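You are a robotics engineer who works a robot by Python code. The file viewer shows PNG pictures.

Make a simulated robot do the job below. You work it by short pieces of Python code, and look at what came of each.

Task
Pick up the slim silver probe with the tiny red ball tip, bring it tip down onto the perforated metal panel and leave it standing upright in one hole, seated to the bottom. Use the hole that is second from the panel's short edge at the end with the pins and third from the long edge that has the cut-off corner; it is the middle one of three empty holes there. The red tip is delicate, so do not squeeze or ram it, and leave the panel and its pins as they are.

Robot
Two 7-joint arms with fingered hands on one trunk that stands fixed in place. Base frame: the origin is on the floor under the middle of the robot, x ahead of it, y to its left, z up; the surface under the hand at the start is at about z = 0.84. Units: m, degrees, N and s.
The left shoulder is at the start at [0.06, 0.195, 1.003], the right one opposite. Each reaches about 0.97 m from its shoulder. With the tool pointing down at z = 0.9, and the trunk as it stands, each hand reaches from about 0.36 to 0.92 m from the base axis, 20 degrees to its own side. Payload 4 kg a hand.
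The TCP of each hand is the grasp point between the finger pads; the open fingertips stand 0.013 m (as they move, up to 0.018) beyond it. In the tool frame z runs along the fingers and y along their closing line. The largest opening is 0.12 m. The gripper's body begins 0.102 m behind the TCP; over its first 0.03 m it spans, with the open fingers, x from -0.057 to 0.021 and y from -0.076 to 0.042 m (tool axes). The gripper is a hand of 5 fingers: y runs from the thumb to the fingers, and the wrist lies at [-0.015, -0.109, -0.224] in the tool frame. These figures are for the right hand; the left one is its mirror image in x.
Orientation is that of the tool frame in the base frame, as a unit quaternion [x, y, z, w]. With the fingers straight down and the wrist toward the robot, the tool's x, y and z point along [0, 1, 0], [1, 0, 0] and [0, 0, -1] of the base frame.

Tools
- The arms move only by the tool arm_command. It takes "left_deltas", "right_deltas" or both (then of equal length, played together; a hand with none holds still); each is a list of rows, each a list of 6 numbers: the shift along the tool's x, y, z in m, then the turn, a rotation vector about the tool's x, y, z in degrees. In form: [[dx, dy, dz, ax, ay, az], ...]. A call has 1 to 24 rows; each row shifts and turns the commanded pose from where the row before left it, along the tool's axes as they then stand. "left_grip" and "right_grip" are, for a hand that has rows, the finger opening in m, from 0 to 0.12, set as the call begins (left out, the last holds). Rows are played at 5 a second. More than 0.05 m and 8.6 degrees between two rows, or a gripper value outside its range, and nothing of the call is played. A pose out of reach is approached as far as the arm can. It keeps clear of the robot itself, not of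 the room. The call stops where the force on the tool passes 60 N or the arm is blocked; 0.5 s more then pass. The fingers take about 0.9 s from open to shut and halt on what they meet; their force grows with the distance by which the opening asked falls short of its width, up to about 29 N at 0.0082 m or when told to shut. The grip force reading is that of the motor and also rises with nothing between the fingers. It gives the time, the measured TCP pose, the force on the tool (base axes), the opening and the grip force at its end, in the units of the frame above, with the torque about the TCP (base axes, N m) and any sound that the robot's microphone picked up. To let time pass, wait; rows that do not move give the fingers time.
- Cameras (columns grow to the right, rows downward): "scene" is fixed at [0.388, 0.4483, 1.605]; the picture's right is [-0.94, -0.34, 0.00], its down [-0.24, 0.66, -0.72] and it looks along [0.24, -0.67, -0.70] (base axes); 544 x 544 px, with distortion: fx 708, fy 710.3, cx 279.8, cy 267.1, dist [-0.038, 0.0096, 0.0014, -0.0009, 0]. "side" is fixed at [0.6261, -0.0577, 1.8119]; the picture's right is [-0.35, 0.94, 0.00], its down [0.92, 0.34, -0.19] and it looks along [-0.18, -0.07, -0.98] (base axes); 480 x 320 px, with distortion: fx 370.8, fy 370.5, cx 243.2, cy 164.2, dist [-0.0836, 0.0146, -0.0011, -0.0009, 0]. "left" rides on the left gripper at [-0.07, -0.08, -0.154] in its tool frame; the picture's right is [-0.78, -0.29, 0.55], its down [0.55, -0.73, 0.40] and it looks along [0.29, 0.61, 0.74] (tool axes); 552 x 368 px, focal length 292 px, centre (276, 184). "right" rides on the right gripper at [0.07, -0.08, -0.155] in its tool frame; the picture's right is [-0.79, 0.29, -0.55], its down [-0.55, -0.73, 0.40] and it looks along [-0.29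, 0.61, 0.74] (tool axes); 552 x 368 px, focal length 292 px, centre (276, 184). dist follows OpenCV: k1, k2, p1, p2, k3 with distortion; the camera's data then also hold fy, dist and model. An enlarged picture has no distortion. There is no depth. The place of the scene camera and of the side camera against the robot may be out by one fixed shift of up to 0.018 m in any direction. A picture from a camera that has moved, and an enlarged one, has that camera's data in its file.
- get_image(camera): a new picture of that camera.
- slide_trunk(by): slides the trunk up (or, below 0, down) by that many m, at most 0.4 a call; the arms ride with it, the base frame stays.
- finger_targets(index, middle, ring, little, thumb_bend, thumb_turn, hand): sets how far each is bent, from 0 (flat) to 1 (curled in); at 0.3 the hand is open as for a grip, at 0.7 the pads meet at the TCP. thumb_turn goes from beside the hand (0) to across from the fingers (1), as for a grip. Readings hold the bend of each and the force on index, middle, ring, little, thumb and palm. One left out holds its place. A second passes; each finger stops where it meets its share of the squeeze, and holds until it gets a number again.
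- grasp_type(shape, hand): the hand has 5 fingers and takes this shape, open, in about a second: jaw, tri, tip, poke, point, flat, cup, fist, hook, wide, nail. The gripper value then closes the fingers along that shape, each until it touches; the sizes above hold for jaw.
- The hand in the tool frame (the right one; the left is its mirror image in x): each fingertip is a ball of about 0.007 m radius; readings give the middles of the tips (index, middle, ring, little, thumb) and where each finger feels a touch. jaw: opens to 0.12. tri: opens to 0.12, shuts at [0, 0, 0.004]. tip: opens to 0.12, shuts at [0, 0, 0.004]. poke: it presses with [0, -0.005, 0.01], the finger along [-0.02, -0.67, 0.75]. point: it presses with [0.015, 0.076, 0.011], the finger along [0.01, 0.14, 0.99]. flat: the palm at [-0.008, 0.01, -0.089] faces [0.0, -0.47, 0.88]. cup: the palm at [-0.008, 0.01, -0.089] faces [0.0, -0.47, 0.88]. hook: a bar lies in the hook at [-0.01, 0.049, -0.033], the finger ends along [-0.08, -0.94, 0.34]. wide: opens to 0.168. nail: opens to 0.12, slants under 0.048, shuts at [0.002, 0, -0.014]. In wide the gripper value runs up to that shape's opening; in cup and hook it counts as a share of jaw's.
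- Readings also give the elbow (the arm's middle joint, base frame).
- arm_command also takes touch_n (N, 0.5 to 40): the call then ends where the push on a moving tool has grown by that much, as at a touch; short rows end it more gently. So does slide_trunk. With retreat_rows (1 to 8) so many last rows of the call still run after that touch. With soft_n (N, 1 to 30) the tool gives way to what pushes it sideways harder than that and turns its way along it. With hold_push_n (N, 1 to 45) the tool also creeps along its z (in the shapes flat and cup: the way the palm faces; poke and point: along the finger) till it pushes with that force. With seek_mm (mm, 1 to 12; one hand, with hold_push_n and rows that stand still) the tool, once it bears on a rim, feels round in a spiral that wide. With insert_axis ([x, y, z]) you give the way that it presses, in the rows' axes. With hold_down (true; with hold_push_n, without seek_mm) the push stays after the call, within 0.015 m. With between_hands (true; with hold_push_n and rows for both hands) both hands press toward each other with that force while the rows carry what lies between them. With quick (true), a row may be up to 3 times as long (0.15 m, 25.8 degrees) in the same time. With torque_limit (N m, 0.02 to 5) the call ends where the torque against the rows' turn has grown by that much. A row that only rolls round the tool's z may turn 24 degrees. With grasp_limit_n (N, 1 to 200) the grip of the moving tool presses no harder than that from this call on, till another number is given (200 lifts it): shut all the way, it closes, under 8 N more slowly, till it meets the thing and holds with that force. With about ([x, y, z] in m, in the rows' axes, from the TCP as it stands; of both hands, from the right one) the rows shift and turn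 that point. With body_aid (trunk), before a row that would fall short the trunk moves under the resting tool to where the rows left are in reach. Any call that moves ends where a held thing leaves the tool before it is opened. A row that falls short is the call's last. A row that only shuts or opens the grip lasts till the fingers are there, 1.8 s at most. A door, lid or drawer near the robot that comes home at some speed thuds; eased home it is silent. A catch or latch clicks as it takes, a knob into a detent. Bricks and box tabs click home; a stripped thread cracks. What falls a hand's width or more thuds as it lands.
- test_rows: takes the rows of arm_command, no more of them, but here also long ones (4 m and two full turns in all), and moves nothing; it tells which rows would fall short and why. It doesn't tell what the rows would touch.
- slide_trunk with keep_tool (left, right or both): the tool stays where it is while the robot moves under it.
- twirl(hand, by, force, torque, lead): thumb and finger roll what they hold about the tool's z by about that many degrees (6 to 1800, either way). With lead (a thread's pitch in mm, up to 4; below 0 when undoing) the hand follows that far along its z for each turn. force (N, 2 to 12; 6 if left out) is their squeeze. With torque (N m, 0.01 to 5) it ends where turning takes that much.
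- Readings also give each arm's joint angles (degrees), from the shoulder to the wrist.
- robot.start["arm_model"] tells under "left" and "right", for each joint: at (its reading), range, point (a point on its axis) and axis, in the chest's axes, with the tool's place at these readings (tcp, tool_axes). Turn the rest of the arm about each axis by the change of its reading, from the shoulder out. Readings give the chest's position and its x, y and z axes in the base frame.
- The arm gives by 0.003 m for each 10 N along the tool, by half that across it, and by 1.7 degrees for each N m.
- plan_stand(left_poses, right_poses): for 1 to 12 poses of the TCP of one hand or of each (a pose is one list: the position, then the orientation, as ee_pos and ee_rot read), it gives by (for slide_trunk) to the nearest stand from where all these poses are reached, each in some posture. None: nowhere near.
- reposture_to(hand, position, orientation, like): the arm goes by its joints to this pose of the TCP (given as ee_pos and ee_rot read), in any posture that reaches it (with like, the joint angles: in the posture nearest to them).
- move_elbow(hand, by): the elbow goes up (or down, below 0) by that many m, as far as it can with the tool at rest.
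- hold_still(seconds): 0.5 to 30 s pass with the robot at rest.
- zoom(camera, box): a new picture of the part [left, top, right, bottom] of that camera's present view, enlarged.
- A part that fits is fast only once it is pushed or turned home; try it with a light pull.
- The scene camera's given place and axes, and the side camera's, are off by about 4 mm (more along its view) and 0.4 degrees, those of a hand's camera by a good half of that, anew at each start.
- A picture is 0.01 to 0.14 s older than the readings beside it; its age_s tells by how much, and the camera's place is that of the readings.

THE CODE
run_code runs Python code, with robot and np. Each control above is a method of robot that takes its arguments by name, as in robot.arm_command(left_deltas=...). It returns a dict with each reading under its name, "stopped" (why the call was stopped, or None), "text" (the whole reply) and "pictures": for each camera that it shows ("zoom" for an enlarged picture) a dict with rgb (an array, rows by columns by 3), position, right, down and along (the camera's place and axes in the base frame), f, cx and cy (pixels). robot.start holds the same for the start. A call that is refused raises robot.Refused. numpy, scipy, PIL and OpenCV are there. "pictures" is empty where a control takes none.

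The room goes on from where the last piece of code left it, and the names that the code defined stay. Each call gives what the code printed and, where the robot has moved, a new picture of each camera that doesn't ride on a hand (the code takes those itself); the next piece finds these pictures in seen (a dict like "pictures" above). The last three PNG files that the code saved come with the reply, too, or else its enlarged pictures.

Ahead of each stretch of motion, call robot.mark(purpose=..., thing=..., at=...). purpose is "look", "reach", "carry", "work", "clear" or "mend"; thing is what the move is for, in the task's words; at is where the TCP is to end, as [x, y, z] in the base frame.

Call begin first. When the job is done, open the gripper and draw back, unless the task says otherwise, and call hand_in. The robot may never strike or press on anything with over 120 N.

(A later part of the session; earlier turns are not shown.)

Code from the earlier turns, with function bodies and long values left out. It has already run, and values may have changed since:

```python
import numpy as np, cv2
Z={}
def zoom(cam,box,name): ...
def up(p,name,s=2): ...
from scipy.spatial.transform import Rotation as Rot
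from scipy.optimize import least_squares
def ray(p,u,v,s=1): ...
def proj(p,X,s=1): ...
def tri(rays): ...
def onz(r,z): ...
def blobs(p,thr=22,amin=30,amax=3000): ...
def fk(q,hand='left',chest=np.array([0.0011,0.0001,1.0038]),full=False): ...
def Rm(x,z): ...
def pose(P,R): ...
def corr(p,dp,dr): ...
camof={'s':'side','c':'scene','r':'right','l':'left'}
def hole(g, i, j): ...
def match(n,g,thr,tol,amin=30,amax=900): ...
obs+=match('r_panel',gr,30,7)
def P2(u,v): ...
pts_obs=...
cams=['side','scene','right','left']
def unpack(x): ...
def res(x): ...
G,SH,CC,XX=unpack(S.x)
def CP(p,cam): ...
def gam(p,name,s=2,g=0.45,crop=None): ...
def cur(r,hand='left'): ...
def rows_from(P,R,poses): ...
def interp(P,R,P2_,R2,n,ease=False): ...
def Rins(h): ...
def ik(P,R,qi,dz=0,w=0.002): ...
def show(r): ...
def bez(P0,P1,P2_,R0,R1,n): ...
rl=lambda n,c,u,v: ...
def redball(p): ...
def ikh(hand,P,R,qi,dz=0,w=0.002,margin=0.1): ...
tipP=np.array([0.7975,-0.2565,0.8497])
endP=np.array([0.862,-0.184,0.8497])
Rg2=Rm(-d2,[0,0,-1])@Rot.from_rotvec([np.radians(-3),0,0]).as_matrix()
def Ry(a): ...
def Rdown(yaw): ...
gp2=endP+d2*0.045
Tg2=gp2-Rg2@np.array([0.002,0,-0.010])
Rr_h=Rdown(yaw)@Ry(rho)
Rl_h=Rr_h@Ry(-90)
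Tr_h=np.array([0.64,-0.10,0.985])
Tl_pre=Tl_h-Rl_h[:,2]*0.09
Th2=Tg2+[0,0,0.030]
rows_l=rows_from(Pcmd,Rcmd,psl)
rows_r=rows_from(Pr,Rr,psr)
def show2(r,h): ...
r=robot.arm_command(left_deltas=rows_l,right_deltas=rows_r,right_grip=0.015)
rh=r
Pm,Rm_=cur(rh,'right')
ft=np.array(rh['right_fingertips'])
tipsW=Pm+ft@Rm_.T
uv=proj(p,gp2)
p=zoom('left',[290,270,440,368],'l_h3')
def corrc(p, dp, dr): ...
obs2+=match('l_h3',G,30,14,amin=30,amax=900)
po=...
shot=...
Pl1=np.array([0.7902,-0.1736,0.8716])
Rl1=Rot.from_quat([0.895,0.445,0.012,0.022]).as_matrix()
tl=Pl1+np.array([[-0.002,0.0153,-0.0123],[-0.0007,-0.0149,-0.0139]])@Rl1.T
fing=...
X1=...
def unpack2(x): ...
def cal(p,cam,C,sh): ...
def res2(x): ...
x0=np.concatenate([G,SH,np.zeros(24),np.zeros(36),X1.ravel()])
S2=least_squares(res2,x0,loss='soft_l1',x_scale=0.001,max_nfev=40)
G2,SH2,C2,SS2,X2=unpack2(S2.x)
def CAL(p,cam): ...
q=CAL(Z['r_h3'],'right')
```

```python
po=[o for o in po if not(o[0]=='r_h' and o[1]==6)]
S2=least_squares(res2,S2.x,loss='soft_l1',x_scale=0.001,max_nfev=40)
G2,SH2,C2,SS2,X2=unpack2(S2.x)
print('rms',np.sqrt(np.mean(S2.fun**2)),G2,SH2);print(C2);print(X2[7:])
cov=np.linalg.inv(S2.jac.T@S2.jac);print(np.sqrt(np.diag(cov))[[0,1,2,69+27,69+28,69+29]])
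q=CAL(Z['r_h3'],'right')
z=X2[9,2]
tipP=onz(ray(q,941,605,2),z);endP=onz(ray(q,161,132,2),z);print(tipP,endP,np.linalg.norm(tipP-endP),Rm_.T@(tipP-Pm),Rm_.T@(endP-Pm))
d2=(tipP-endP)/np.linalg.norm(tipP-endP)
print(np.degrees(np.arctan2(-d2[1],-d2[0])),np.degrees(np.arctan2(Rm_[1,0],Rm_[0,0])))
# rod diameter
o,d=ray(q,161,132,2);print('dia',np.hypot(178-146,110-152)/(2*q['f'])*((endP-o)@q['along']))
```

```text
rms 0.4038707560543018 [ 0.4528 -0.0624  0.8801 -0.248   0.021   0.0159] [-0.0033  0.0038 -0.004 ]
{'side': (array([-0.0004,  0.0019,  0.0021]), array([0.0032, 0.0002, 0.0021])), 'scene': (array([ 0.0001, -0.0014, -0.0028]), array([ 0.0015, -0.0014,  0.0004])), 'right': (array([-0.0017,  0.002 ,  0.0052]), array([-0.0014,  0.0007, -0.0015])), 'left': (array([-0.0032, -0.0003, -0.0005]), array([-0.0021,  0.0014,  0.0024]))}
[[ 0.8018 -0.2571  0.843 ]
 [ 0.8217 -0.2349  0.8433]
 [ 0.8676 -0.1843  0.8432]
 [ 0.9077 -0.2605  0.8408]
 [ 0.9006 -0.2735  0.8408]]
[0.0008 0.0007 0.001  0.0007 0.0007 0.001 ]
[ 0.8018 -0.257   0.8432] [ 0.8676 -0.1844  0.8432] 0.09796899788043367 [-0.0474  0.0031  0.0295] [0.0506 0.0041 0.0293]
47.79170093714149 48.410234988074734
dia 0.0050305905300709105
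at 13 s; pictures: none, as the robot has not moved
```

```python
gp2=endP+d2*0.045
Rg3=Rm(-d2,[0,0,-1])@Rot.from_rotvec([np.radians(-2),0,0]).as_matrix()
mid=np.array([0.0013,-0.0005,-0.0134])
Tg3=np.array([gp2[0],gp2[1],0.8408+0.0085+0.004])-Rg3@mid
robot.mark(purpose='reach',thing='slim silver probe',at=[float(a) for a in Tg3-[0,0,0.004]])
ps=bez(Pm,np.array([Tg3[0],Tg3[1],Pm[2]-0.008]),Tg3,Rm_,Rg3,7)
rows=rows_from(Pm,Rm_,ps)
r=robot.arm_command(right_deltas=rows);show2(r,'right');print(Tg3)
p=zoom('right',[200,200,320,280],'r_d');gam(p,'r_d',g=0.7)
p=zoom('left',[265,175,357,237],'l_d');gam(p,'l_d',g=0.7)
Pm,Rm_=cur(r,'right');ft=np.array(r['right_fingertips']);print(Pm+ft[[0,4]]@Rm_.T,gp2)
q=CAL(Z['r_d'],'right');print(proj(q,np.array([endP,endP+d2*0.02,gp2]),2),proj(q,Pm+ft[[0,4]]@Rm_.T,2))
```

```text
{'ee_pos': [0.8378, -0.2193, 0.8386], 'ee_rot': [0.914, 0.405, 0.009, 0.02], 'contact_force': [0.4, -0.1, -0.8], 'wrist_torque': [-0.01, -0.01, 0.0], 'finger_gap': 0.0152, 'grip_force': 0.1, 'shape': 'nail', 'bend': [0.72, 0.93, 0.95, 0.96, 0.53, 1.0], 'finger forces': [0.1, 0.1, 0.1, 0.2, 0.0, 0.0], 'fingertips': [[0.0019, 0.0138, -0.0131], [-0.0081, -0.0079, -0.0556], [-0.0236, -0.0112, -0.0652], [-0.0369, -0.0107, -0.0728], [0.0008, -0.0149, -0.0137]], 'joint angles': [-9.6, 61.2, -4.8, 59.6, -62.9, 49.2, 84.2], 'elbow': [0.384, -0.1917, 1.1471], "joints allow a turn about the tool's z of": [20.0, -90.0]} None 14.8 [0.0028, 0.0001, 1.0009]
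["right joints allow a turn about the tool's z of: [20.0, -90.0]"]
[ 0.8372 -0.2194  0.8399]
r_d (368, 552, 3) {'position': array([ 0.8212, -0.1115,  0.9904]), 'right': array([-0.3279, -0.7617,  0.559 ]), 'down': array([-0.9013,  0.0748, -0.4266]), 'along': array([ 0.2831, -0.6436, -0.711 ]), 'f': 1344.3, 'cx': 349.6, 'cy': -73.6, 'age_s': 0.05}
l_d (368, 552, 3) {'position': array([0.5899, 0.0752, 1.229 ]), 'right': array([-0.4462, -0.8599,  0.2476]), 'down': array([-0.7165,  0.1776, -0.6746]), 'along': array([ 0.5362, -0.4785, -0.6954]), 'f': 1734.6, 'cx': 68.3, 'cy': 53.4, 'age_s': 0.048}
[[ 0.8489 -0.2268  0.8523]
 [ 0.8269 -0.2083  0.8516]] [ 0.8374 -0.2178  0.8432]
[[ 18.6179  76.3183]
 [297.1093 247.6897]
 [619.0794 445.8161]] [[746.3957 208.022 ]
 [628.0804 615.1103]]
at 15 s; pictures: scene, side, r_d.png, l_d.png
```

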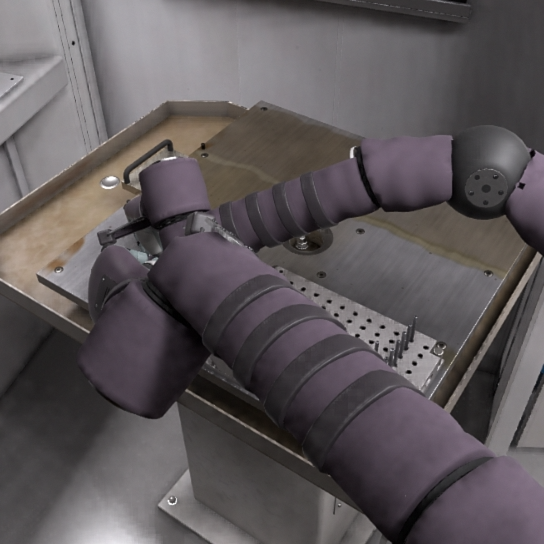

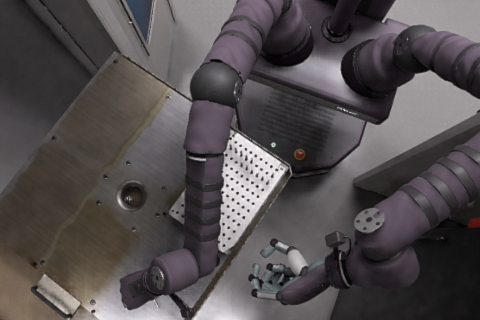

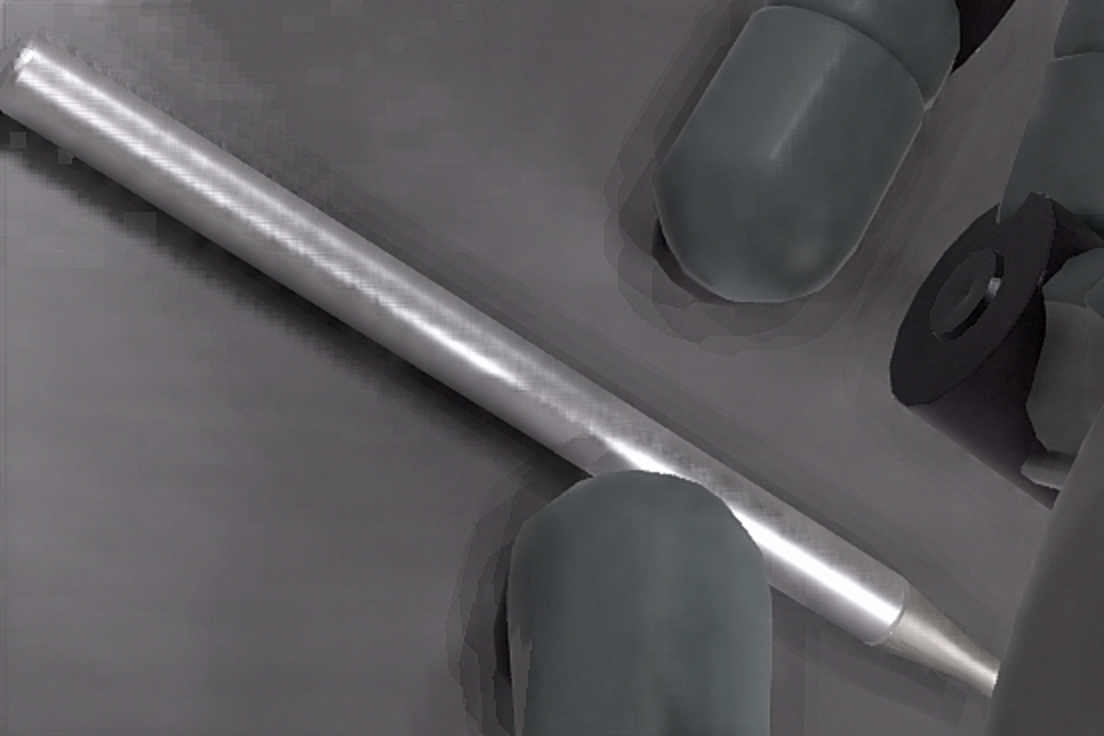

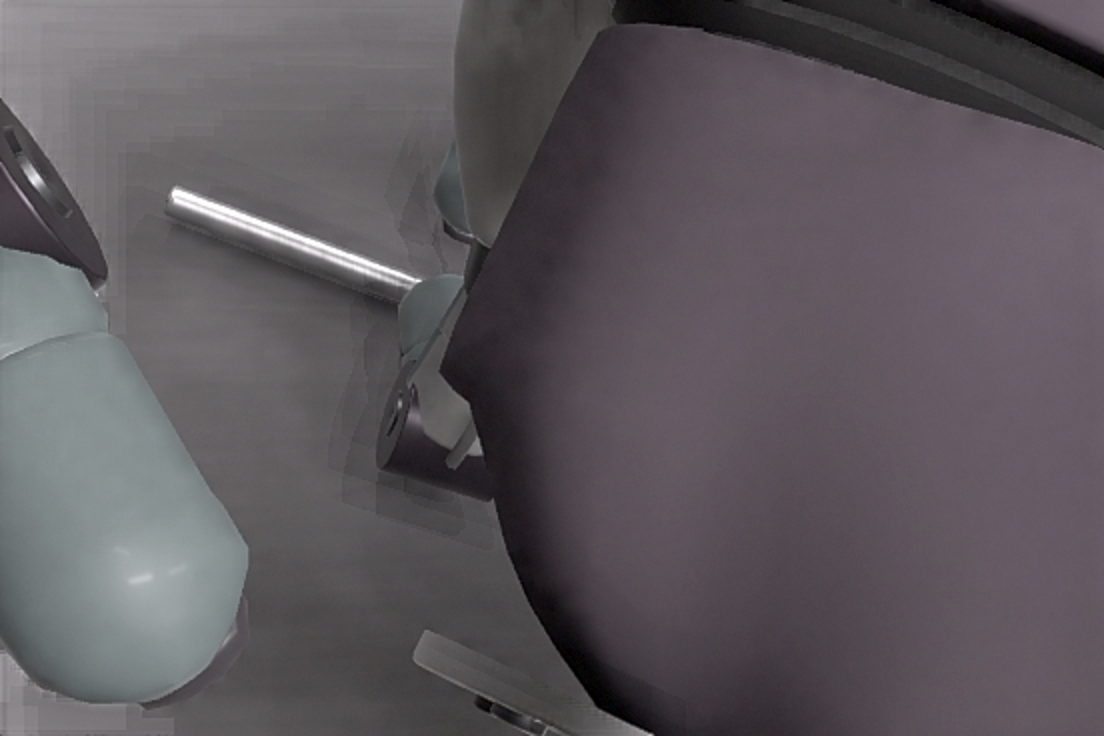

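```python
z6=[0.0]*6
r=robot.arm_command(right_deltas=[z6]*4,hold_push_n=3);show2(r,'right')
if r['right_contact_force'][2]>1.5:
    r=robot.arm_command(right_deltas=[z6]*5,right_grip=0.0,grasp_limit_n=5,hold_push_n=3);show2(r,'right')
p=zoom('right',[190,200,325,290],'r_g');gam(p,'r_g',g=0.7)
p=zoom('left',[265,175,357,237],'l_g');gam(p,'l_g',g=0.7)
```

```text
{'ee_pos': [0.8378, -0.2208, 0.8337], 'ee_rot': [0.914, 0.405, 0.01, 0.019], 'contact_force': [-0.1, 0.2, 0.1], 'mean force': [0.03, -0.26, 0.09], 'wrist_torque': [0.01, 0.02, 0.03], 'finger_gap': 0.0153, 'grip_force': 0.1, 'shape': 'nail', 'bend': [0.72, 0.93, 0.95, 0.96, 0.53, 1.0], 'finger forces': [0.0, 0.0, 0.1, 0.0, 1.1, 0.0], 'fingertips': [[0.0019, 0.0138, -0.0131], [-0.0081, -0.0079, -0.0556], [-0.0236, -0.0112, -0.0652], [-0.0369, -0.0107, -0.0728], [0.0008, -0.0149, -0.0137]], 'touch': [None, None, None, None, [0.0007, -0.0149, -0.0069]], 'joint angles': [-9.5, 61.5, -5.0, 59.7, -63.0, 48.7, 84.6], 'elbow': [0.3801, -0.1925, 1.1459], "joints allow a turn about the tool's z of": [20.0, -90.0]} None 16.0 [0.0028, 0.0001, 1.001]
["right joints allow a turn about the tool's z of: [20.0, -90.0]"]
r_g (368, 552, 3) {'position': array([ 0.8221, -0.1123,  0.9857]), 'right': array([-0.3283, -0.7624,  0.5576]), 'down': array([-0.9009,  0.0751, -0.4276]), 'along': array([ 0.2842, -0.6427, -0.7115]), 'f': 1194.9, 'cx': 351.6, 'cy': -65.4, 'age_s': 0.038}
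l_g (368, 552, 3) {'position': array([0.59  , 0.0753, 1.2289]), 'right': array([-0.4462, -0.8599,  0.2477]), 'down': array([-0.7166,  0.1774, -0.6746]), 'along': array([ 0.5362, -0.4786, -0.6953]), 'f': 1734.6, 'cx': 68.3, 'cy': 53.4, 'age_s': 0.037}
at 16 s; pictures: scene, side, r_g.png, l_g.png
```

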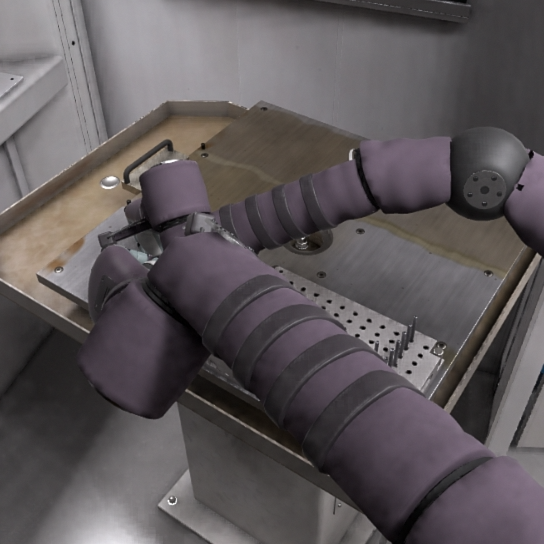

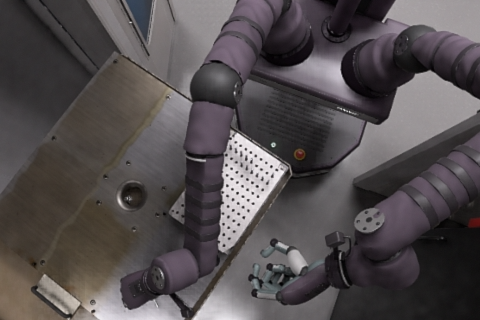

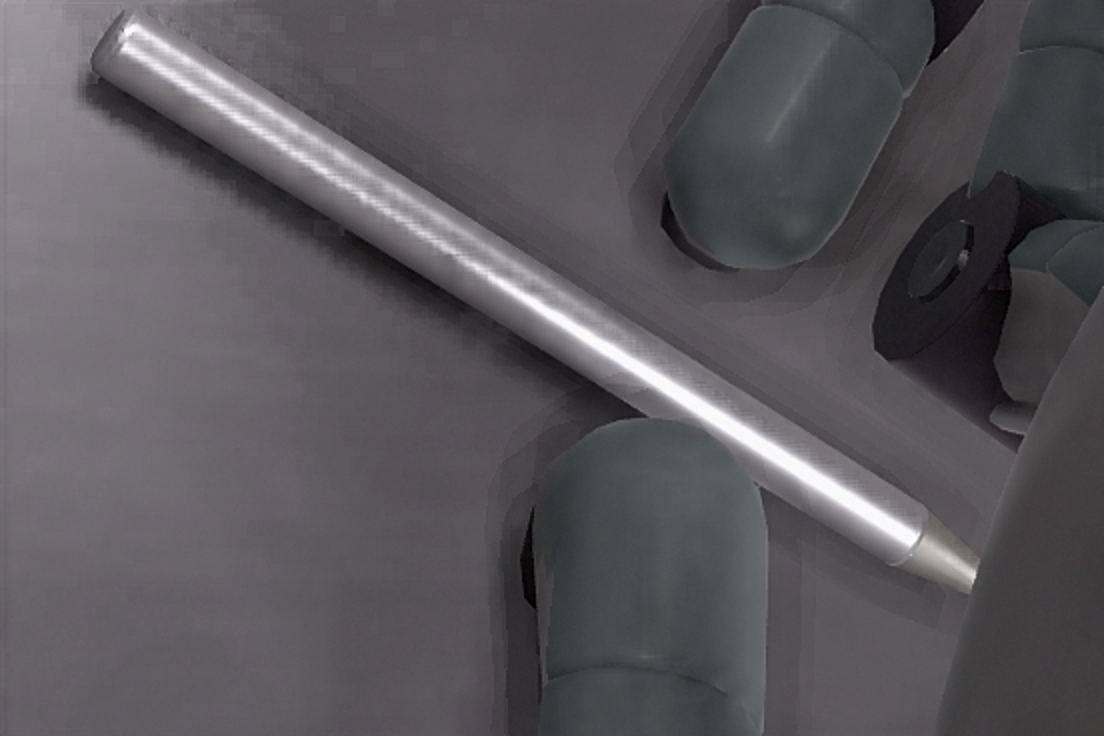

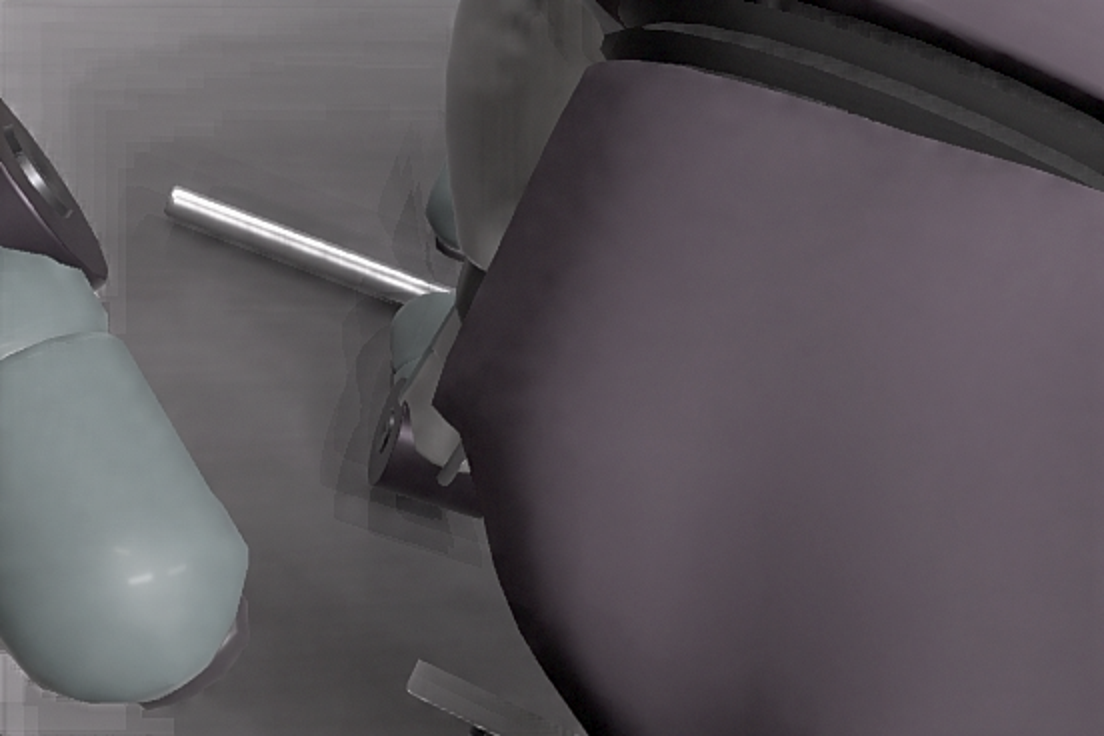

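```python
r=robot.arm_command(right_deltas=[z6]*3,hold_push_n=3);show2(r,'right')
r=robot.arm_command(right_deltas=[z6]*5,right_grip=0.0,grasp_limit_n=5,hold_push_n=3);show2(r,'right')
p=zoom('right',[190,200,325,290],'r_g');gam(p,'r_g',g=0.7)
p=zoom('left',[265,175,357,237],'l_g');gam(p,'l_g',g=0.7)
```

```text
{'ee_pos': [0.8376, -0.2209, 0.8335], 'ee_rot': [0.914, 0.406, 0.009, 0.018], 'contact_force': [0.2, 0.4, 2.9], 'mean force': [0.41, 0.45, 2.37], 'wrist_torque': [0.01, 0.07, -0.01], 'finger_gap': 0.0151, 'grip_force': 0.0, 'shape': 'nail', 'bend': [0.72, 0.93, 0.95, 0.96, 0.53, 1.0], 'finger forces': [0.1, 0.1, 0.0, 0.1, 2.8, 0.0], 'fingertips': [[0.0019, 0.0138, -0.0131], [-0.0081, -0.0079, -0.0556], [-0.0236, -0.0112, -0.0652], [-0.0369, -0.0107, -0.0728], [0.0006, -0.015, -0.015]], 'touch': [None, None, None, None, [0.0011, -0.0148, -0.0069]], 'joint angles': [-9.5, 61.5, -5.1, 59.8, -63.0, 48.7, 84.6], 'elbow': [0.3801, -0.1925, 1.1459], "joints allow a turn about the tool's z of": [20.0, -90.0]} None 16.9 [0.0026, 0.0002, 1.001]
["right joints allow a turn about the tool's z of: [20.0, -90.0]"]
{'ee_pos': [0.8377, -0.2212, 0.8333], 'ee_rot': [0.914, 0.406, 0.009, 0.019], 'contact_force': [0.7, 0.2, 2.3], 'mean force': [0.24, -0.28, 2.83], 'wrist_torque': [-0.01, 0.02, 0.01], 'finger_gap': 0.0001, 'grip_force': 4.7, 'shape': 'nail', 'bend': [0.75, 0.99, 1.0, 1.0, 0.54, 1.0], 'finger forces': [5.7, 0.0, 0.0, 0.0, 5.1, 0.0], 'fingertips': [[0.0028, 0.0045, -0.0133], [-0.0088, -0.0066, -0.0673], [-0.0234, -0.0078, -0.075], [-0.0377, -0.0091, -0.0809], [0.0017, -0.0103, -0.0157]], 'touch': [[0.0007, 0.0006, -0.0075], None, None, None, [0.0008, -0.0052, -0.0093]], 'joint angles': [-9.5, 61.6, -5.1, 59.7, -63.0, 48.7, 84.6], 'elbow': [0.3801, -0.1925, 1.1459], "joints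 allow a turn about the tool's z of": [20.0, -90.0]} None 18.7 [0.0026, 0.0001, 1.001]
["right joints allow a turn about the tool's z of: [20.0, -90.0]"]
r_g (368, 552, 3) {'position': array([ 0.8219, -0.1127,  0.9853]), 'right': array([-0.3286, -0.7623,  0.5576]), 'down': array([-0.9007,  0.0753, -0.4279]), 'along': array([ 0.2842, -0.6429, -0.7114]), 'f': 1194.9, 'cx': 351.6, 'cy': -65.4, 'age_s': 0.035}
l_g (368, 552, 3) {'position': array([0.5899, 0.0753, 1.229 ]), 'right': array([-0.4462, -0.8599,  0.2476]), 'down': array([-0.7164,  0.1775, -0.6747]), 'along': array([ 0.5363, -0.4785, -0.6953]), 'f': 1734.6, 'cx': 68.3, 'cy': 53.4, 'age_s': 0.033}
at 19 s; pictures: scene, side, r_g.png, l_g.png
```

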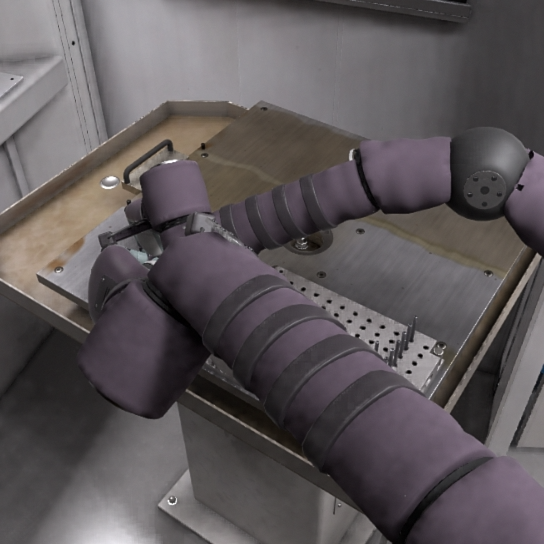

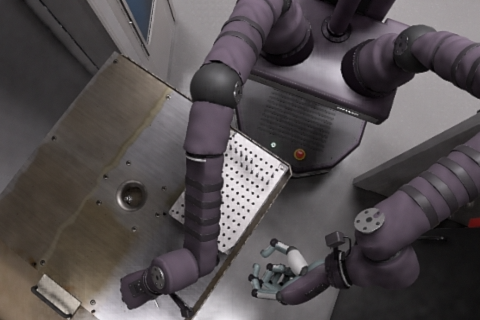

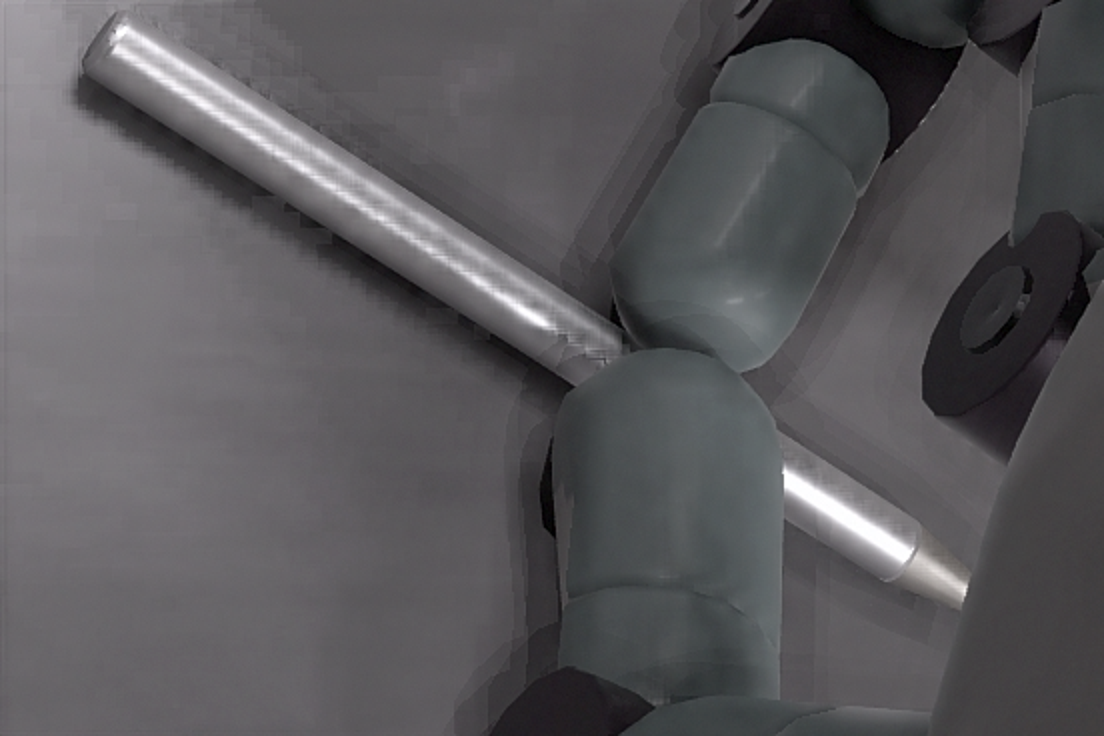

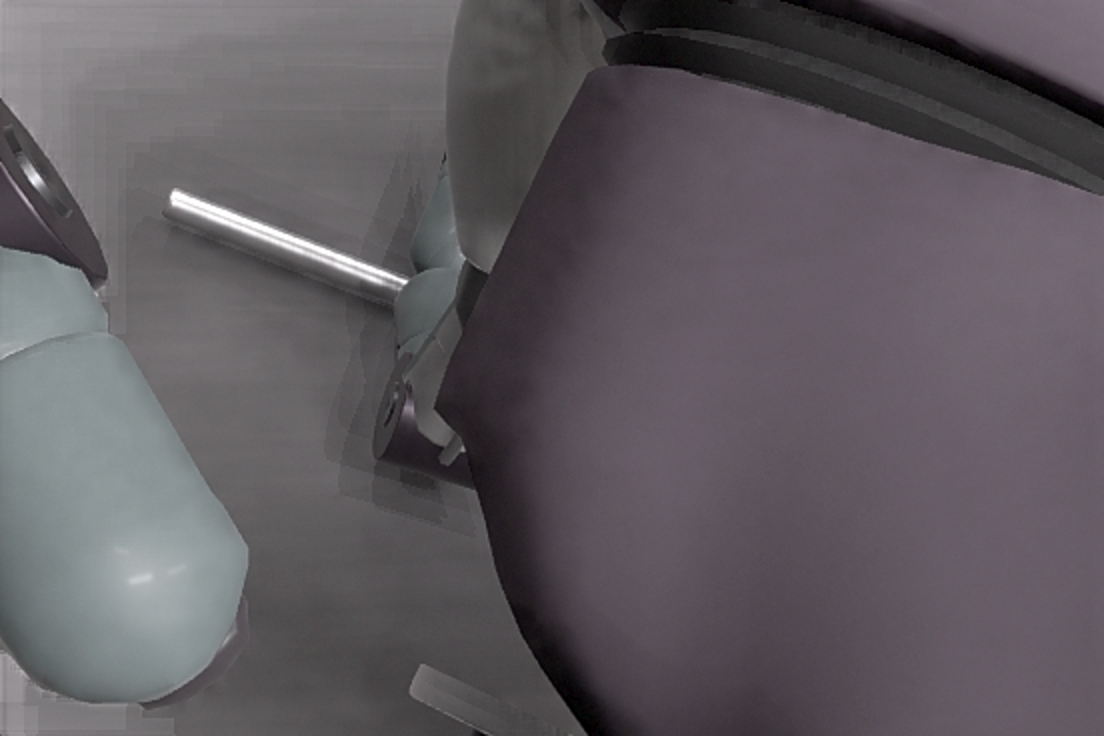

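```python
robot.mark(purpose='carry',thing='slim silver probe',at=[float(a) for a in Tr_h])
Pm,Rm_=cur(r,'right')
rows=rows_from(Pm,Rm_,[(Pm+[0,0,z],Rm_) for z in (0.004,0.010,0.018)])
r=robot.arm_command(right_deltas=rows);show2(r,'right')
p=zoom('right',[190,200,325,290],'r_l');gam(p,'r_l',g=0.7)
p=zoom('left',[265,175,357,237],'l_l');gam(p,'l_l',g=0.7)
```

```text
{'ee_pos': [0.8367, -0.2211, 0.8504], 'ee_rot': [0.913, 0.406, 0.009, 0.018], 'contact_force': [0.2, -0.9, 0.3], 'wrist_torque': [-0.01, -0.04, 0.01], 'finger_gap': 0.0001, 'grip_force': 5.0, 'shape': 'nail', 'bend': [0.75, 0.99, 1.0, 1.0, 0.54, 1.0], 'finger forces': [3.7, 0.0, 0.0, 0.1, 4.7, 0.0], 'fingertips': [[0.0023, 0.005, -0.0136], [-0.0078, -0.0056, -0.0677], [-0.0249, -0.0085, -0.0755], [-0.0369, -0.0083, -0.0822], [0.0017, -0.0103, -0.0157]], 'touch': [[-0.001, 0.0, -0.008], None, None, None, [0.0004, -0.0053, -0.0084]], 'joint angles': [-9.8, 60.4, -4.5, 59.2, -62.1, 50.1, 83.0], 'elbow': [0.3819, -0.1926, 1.1498], "joints allow a turn about the tool's z of": [20.0, -90.0]} None 19.8 [0.0028, 0.0001, 1.0009]
["right joints allow a turn about the tool's z of: [20.0, -90.0]"]
r_l (368, 552, 3) {'position': array([ 0.8212, -0.1125,  1.0014]), 'right': array([-0.3281, -0.7628,  0.5571]), 'down': array([-0.9008,  0.075 , -0.4278]), 'along': array([ 0.2846, -0.6423, -0.7117]), 'f': 1194.9, 'cx': 351.6, 'cy': -65.4, 'age_s': 0.04}
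l_l (368, 552, 3) {'position': array([0.5899, 0.0753, 1.229 ]), 'right': array([-0.4463, -0.8599,  0.2477]), 'down': array([-0.7165,  0.1775, -0.6747]), 'along': array([ 0.5363, -0.4786, -0.6953]), 'f': 1734.6, 'cx': 68.3, 'cy': 53.4, 'age_s': 0.038}
at 20 s; pictures: scene, side, r_l.png, l_l.png
```

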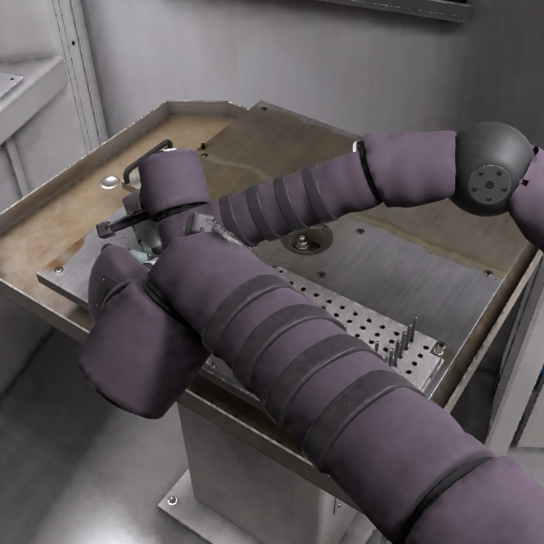

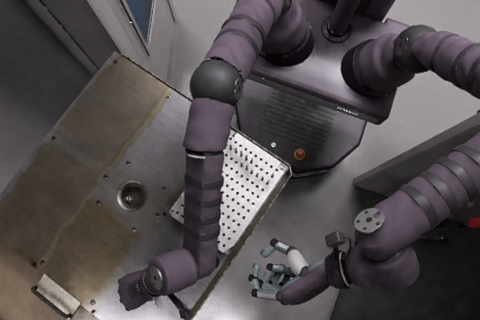

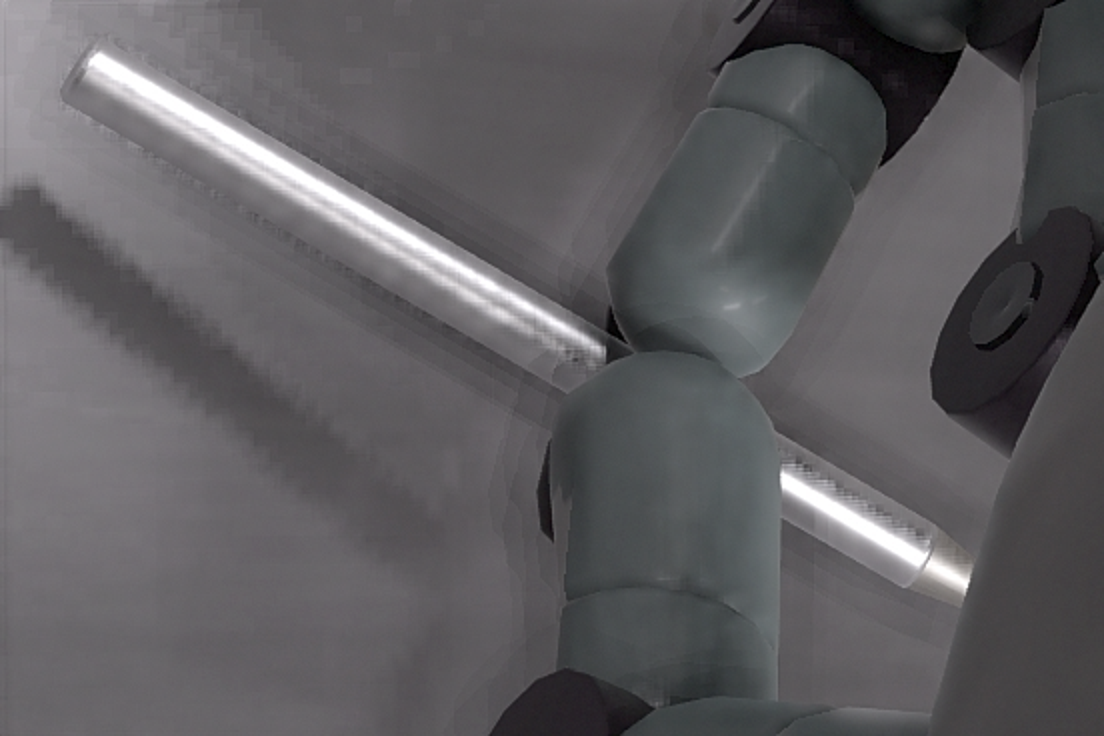

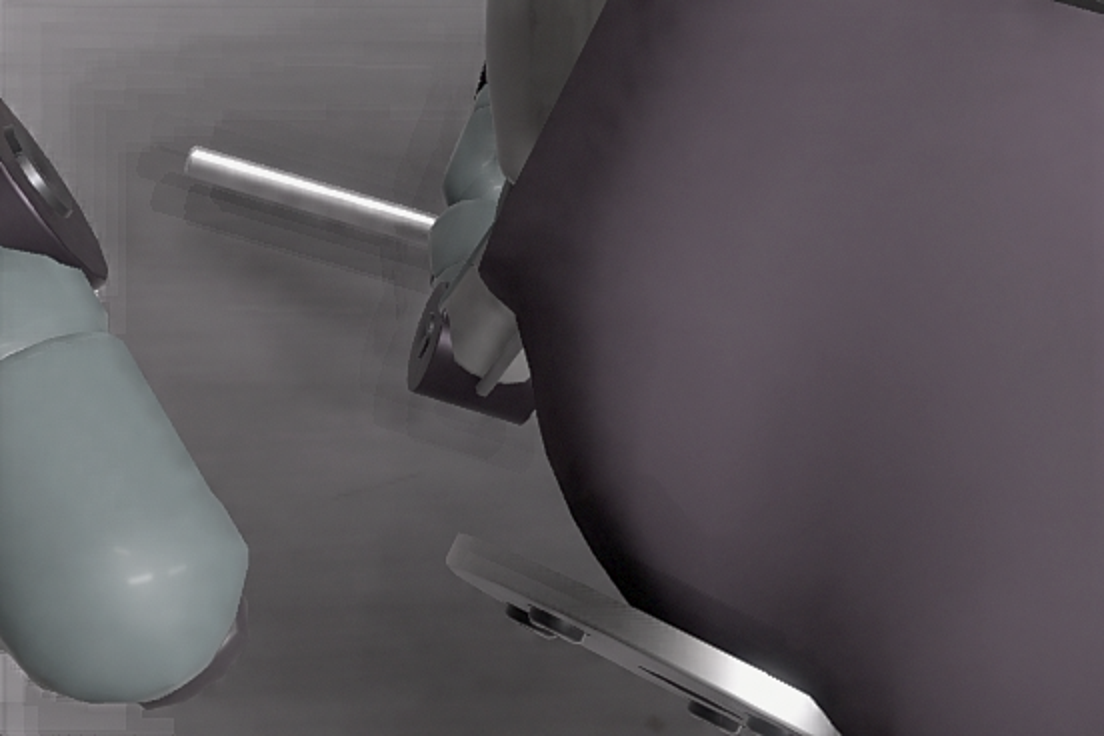

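```python
r=robot.grasp_type(shape='tip',hand='left');show2(r,'left')
Pm,Rm_=cur(r,'right');Pl,Rl=cur(r,'left')
print(r['right_finger forces'],r.get('right_touch'))
N=20
psr=bez(Pm,np.array([0.80,-0.20,0.975]),Tr_h,Rm_,Rr_h,N)
Tl_st=Tr_h+Rr_h@np.array([0.037+0.04,-0.0027,-0.005])
psl=[(Pl,Rl)]*8+interp(Pl,Rl,Tl_st,Rl_h,N-8,ease=True)
rows_r=rows_from(Pm,Rm_,psr);rows_l=rows_from(Pl,Rl,psl)
t=robot.test_rows(left_deltas=rows_l,right_deltas=rows_r)['text'];print(t)
if t.startswith('every') and r['right_finger forces'][0]>2:
    r=robot.arm_command(left_deltas=rows_l,right_deltas=rows_r,left_grip=0.02);show2(r,'left');show2(r,'right')
    for c in ('left','right'):
        p=robot.get_image(camera=c)['pictures'][c];Z[c[0]+'_p']=p;up(p,c[0]+'_p')
    uv=proj(seen['side'],Tr_h+Rr_h@[0.03,0,0])
    p=zoom('side',[int(uv[0]-45),int(uv[1]-30),int(uv[0]+45),int(uv[1]+30)],'s_p');gam(p,'s_p',g=0.8)
```

```text
{'ee_pos': [0.6568, -0.0083, 1.0765], 'ee_rot': [0.694, 0.584, -0.323, 0.27], 'contact_force': [0.2, -0.1, -0.3], 'wrist_torque': [0.0, 0.03, 0.0], 'finger_gap': 0.112, 'grip_force': 0.0, 'shape': 'tip', 'bend': [0.31, 0.93, 0.95, 0.96, 0.34, 0.97], 'finger forces': [0.1, 0.1, 0.1, 0.0, 0.0, 0.0], 'fingertips': [[0.0001, 0.0668, 0.0051], [0.0089, -0.008, -0.0559], [0.0239, -0.0099, -0.066], [0.0378, -0.0105, -0.0733], [0.0007, -0.066, 0.002]], 'joint angles': [17.9, 28.2, 45.6, 90.0, -1.7, 29.4, 19.7], 'elbow': [0.2484, 0.3261, 1.2706]} None 20.7 [0.0028, 0.0001, 1.0009]
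[]
[3.6, 0.1, 0.1, 0.0, 4.7, 0.0] [[-0.0009, -0.0013, -0.008], None, None, None, [0.0011, -0.0045, -0.0078]]
every row is in reach
left fingertips at the last pose, as now bent (base frame): [[0.711, -0.061, 1.035], [0.646, 0.004, 1.067], [0.647, 0.021, 1.062], [0.649, 0.035, 1.056], [0.58, -0.036, 1.037]]
right fingertips at the last pose, as now bent (base frame): [[0.644, -0.106, 0.997], [0.627, -0.147, 1.032], [0.622, -0.164, 1.028], [0.619, -0.178, 1.024], [0.63, -0.105, 0.998]]
{'ee_pos': [0.6449, -0.0464, 1.038], 'ee_rot': [0.694, 0.581, -0.326, 0.273], 'contact_force': [0.8, 0.4, -0.5], 'wrist_torque': [0.01, 0.01, 0.02], 'finger_gap': 0.0208, 'grip_force': 0.1, 'shape': 'tip', 'bend': [0.63, 0.93, 0.95, 0.96, 0.63, 1.0], 'finger forces': [0.1, 0.0, 0.0, 0.1, 0.0, 0.0], 'fingertips': [[0.0003, 0.0167, 0.0047], [0.0089, -0.008, -0.0559], [0.0236, -0.0097, -0.0637], [0.0369, -0.0113, -0.0729], [0.0003, -0.0177, 0.0025]], 'joint angles': [14.3, 30.0, 42.9, 95.4, -2.3, 21.4, 20.7], 'elbow': [0.2599, 0.317, 1.2686], "joints allow a turn about the tool's z of": [130.0, -120.0]} None 25.2 [0.0028, 0.0001, 1.0016]
["left joints allow a turn about the tool's z of: [130.0, -120.0]", "right joints allow a turn about the tool's z of: [160.0, -220.0]"]
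{'ee_pos': [0.6407, -0.0992, 0.9858], 'ee_rot': [0.722, 0.602, 0.261, -0.222], 'contact_force': [0.9, 1.3, -0.9], 'wrist_torque': [-0.01, -0.01, 0.02], 'finger_gap': 0.0001, 'grip_force': 5.1, 'shape': 'nail', 'bend': [0.74, 1.0, 1.0, 1.0, 0.55, 1.0], 'finger forces': [3.6, 0.0, 0.0, 0.1, 4.3, 0.0], 'fingertips': [[0.0021, 0.0043, -0.0131], [-0.0086, -0.0047, -0.0687], [-0.0249, -0.0085, -0.0755], [-0.0369, -0.0083, -0.0822], [0.0015, -0.0105, -0.0134]], 'touch': [[0.0012, -0.0007, -0.0078], None, None, None, [-0.0005, -0.0052, -0.0074]], 'joint angles': [13.7, 15.7, 25.9, 116.1, -31.5, 6.0, 54.8], 'elbow': [0.1902, -0.3213, 1.307], "joints allow a turn about the tool's z of": [160.0, -220.0]} None 25.2 [0.0028, 0.0001, 1.0016]
["left joints allow a turn about the tool's z of: [130.0, -120.0]", "right joints allow a turn about the tool's z of: [160.0, -220.0]"]
s_p (320, 480, 3) {'position': array([ 0.6261, -0.0577,  1.8119]), 'right': array([-0.3494,  0.937 ,  0.    ]), 'down': array([ 0.9204,  0.3432, -0.1873]), 'along': array([-0.1755, -0.0654, -0.9823]), 'f': 1948.3, 'cx': 304.4, 'cy': -236.3, 'age_s': 0.044}
at 25 s; pictures: scene, side, l_p.png, r_p.png, s_p.png
```

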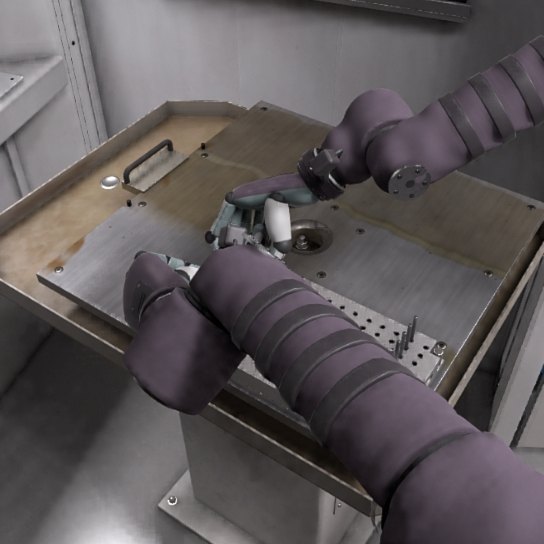

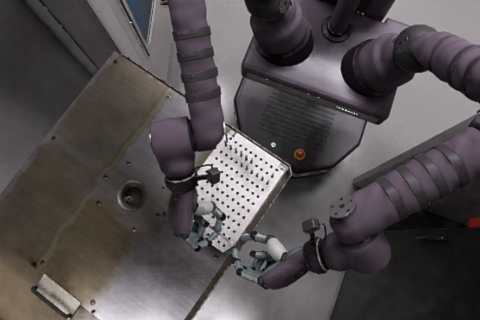

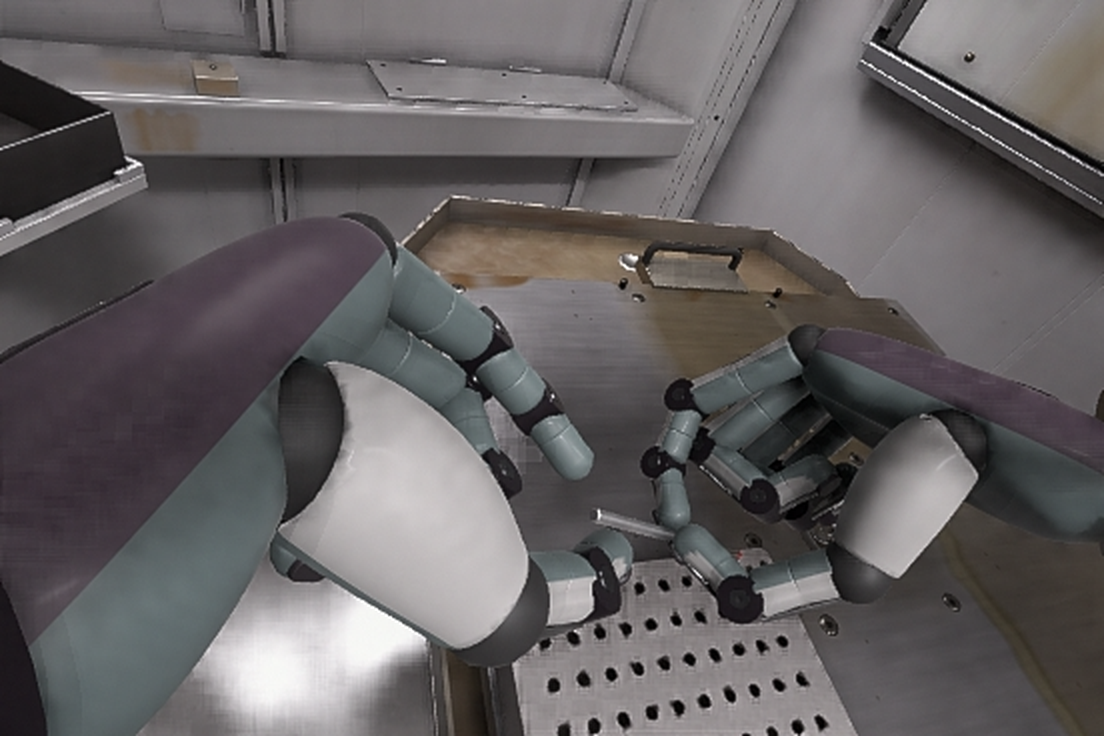

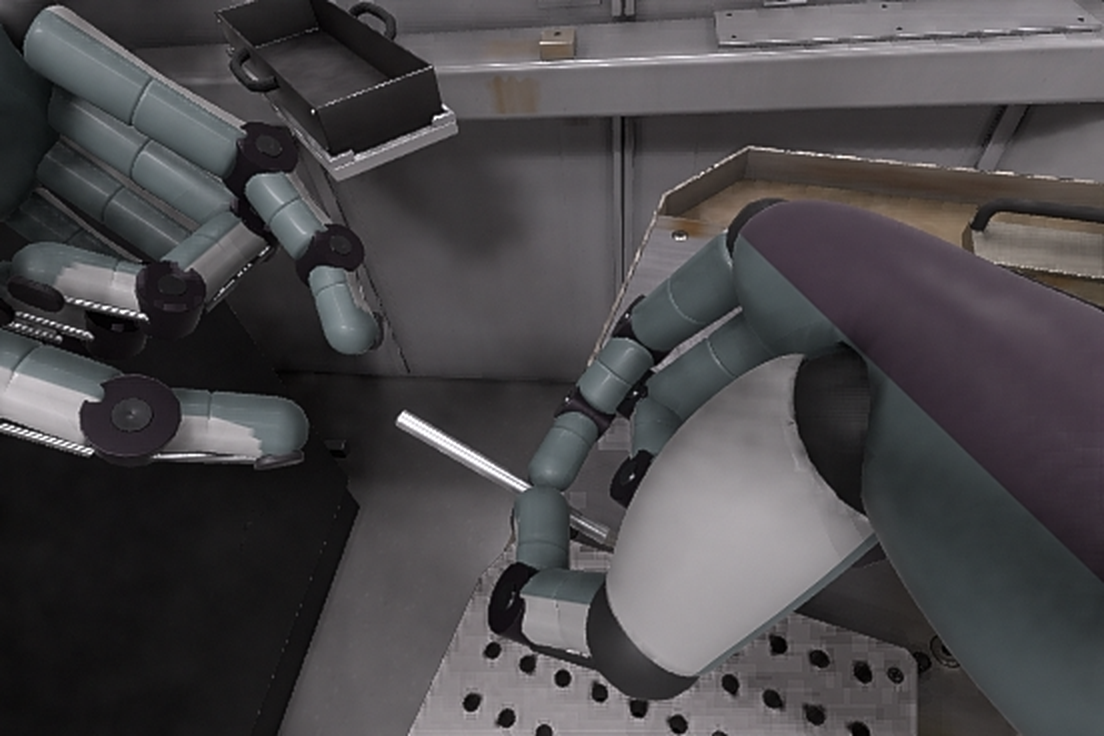

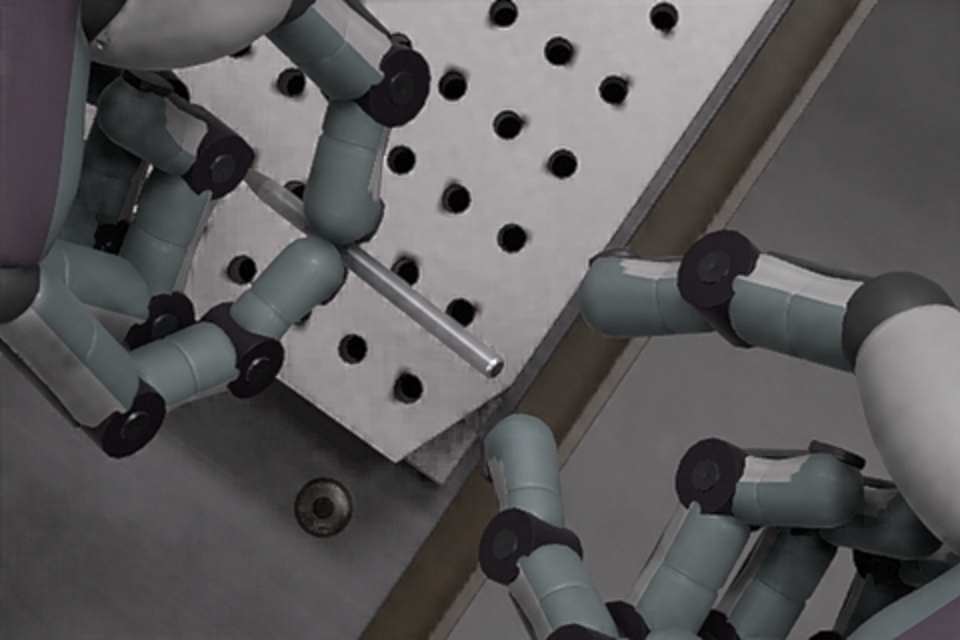

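```python
rp=r
p=zoom('left',[270,215,390,295],'l_p2');gam(p,'l_p2',g=0.8)
p=zoom('right',[130,150,325,280],'r_p2');gam(p,'r_p2',g=0.8)
p=zoom('side',[203,221,251,253],'s_p2');gam(p,'s_p2',g=0.8)
Pl,Rl=cur(rp,'left');Pm,Rm_=cur(rp,'right')
tl=Pl+np.array(rp['left_fingertips'])[[0,4]]@Rl.T;tr=Pm+np.array(rp['right_fingertips'])[[0,4]]@Rm_.T
for n,c in(('l_p2','left'),('r_p2','right'),('s_p2','side'),('s_p','side')):
    print(n,proj(CAL(Z[n],c),np.vstack([tl,tr]),2).round(0).tolist())
```

```text
l_p2 (368, 552, 3) {'position': array([0.5795, 0.0402, 1.1907]), 'right': array([-0.4483, -0.8568,  0.255 ]), 'down': array([-0.7151,  0.1725, -0.6775]), 'along': array([ 0.5365, -0.486 , -0.69  ]), 'f': 1344.3, 'cx': 27.6, 'cy': -142.6, 'age_s': 0.03}
r_p2 (368, 552, 3) {'position': array([ 0.5559, -0.1318,  1.1484]), 'right': array([ 0.1155, -0.9891, -0.092 ]), 'down': array([-0.7561, -0.0274, -0.654 ]), 'along': array([ 0.6442,  0.1452, -0.751 ]), 'f': 827.3, 'cx': 413.3, 'cy': 96.2, 'age_s': 0.032}
s_p2 (320, 480, 3) {'position': array([ 0.6261, -0.0577,  1.8119]), 'right': array([-0.3494,  0.937 ,  0.    ]), 'down': array([ 0.9204,  0.3432, -0.1873]), 'along': array([-0.1755, -0.0654, -0.9823]), 'f': 3657.0, 'cx': 400.3, 'cy': -562.3, 'age_s': 0.044}
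l_p2 [[142.0, 142.0], [291.0, 575.0], [622.0, 380.0], [700.0, 532.0]]
r_p2 [[264.0, 94.0], [36.0, 371.0], [834.0, 482.0], [797.0, 613.0]]
s_p2 [[639.0, 614.0], [824.0, 330.0], [239.0, 270.0], [304.0, 148.0]]
s_p [[523.0, 453.0], [621.0, 302.0], [309.0, 270.0], [344.0, 205.0]]
at 25 s; pictures: l_p2.png, r_p2.png, s_p2.png
```

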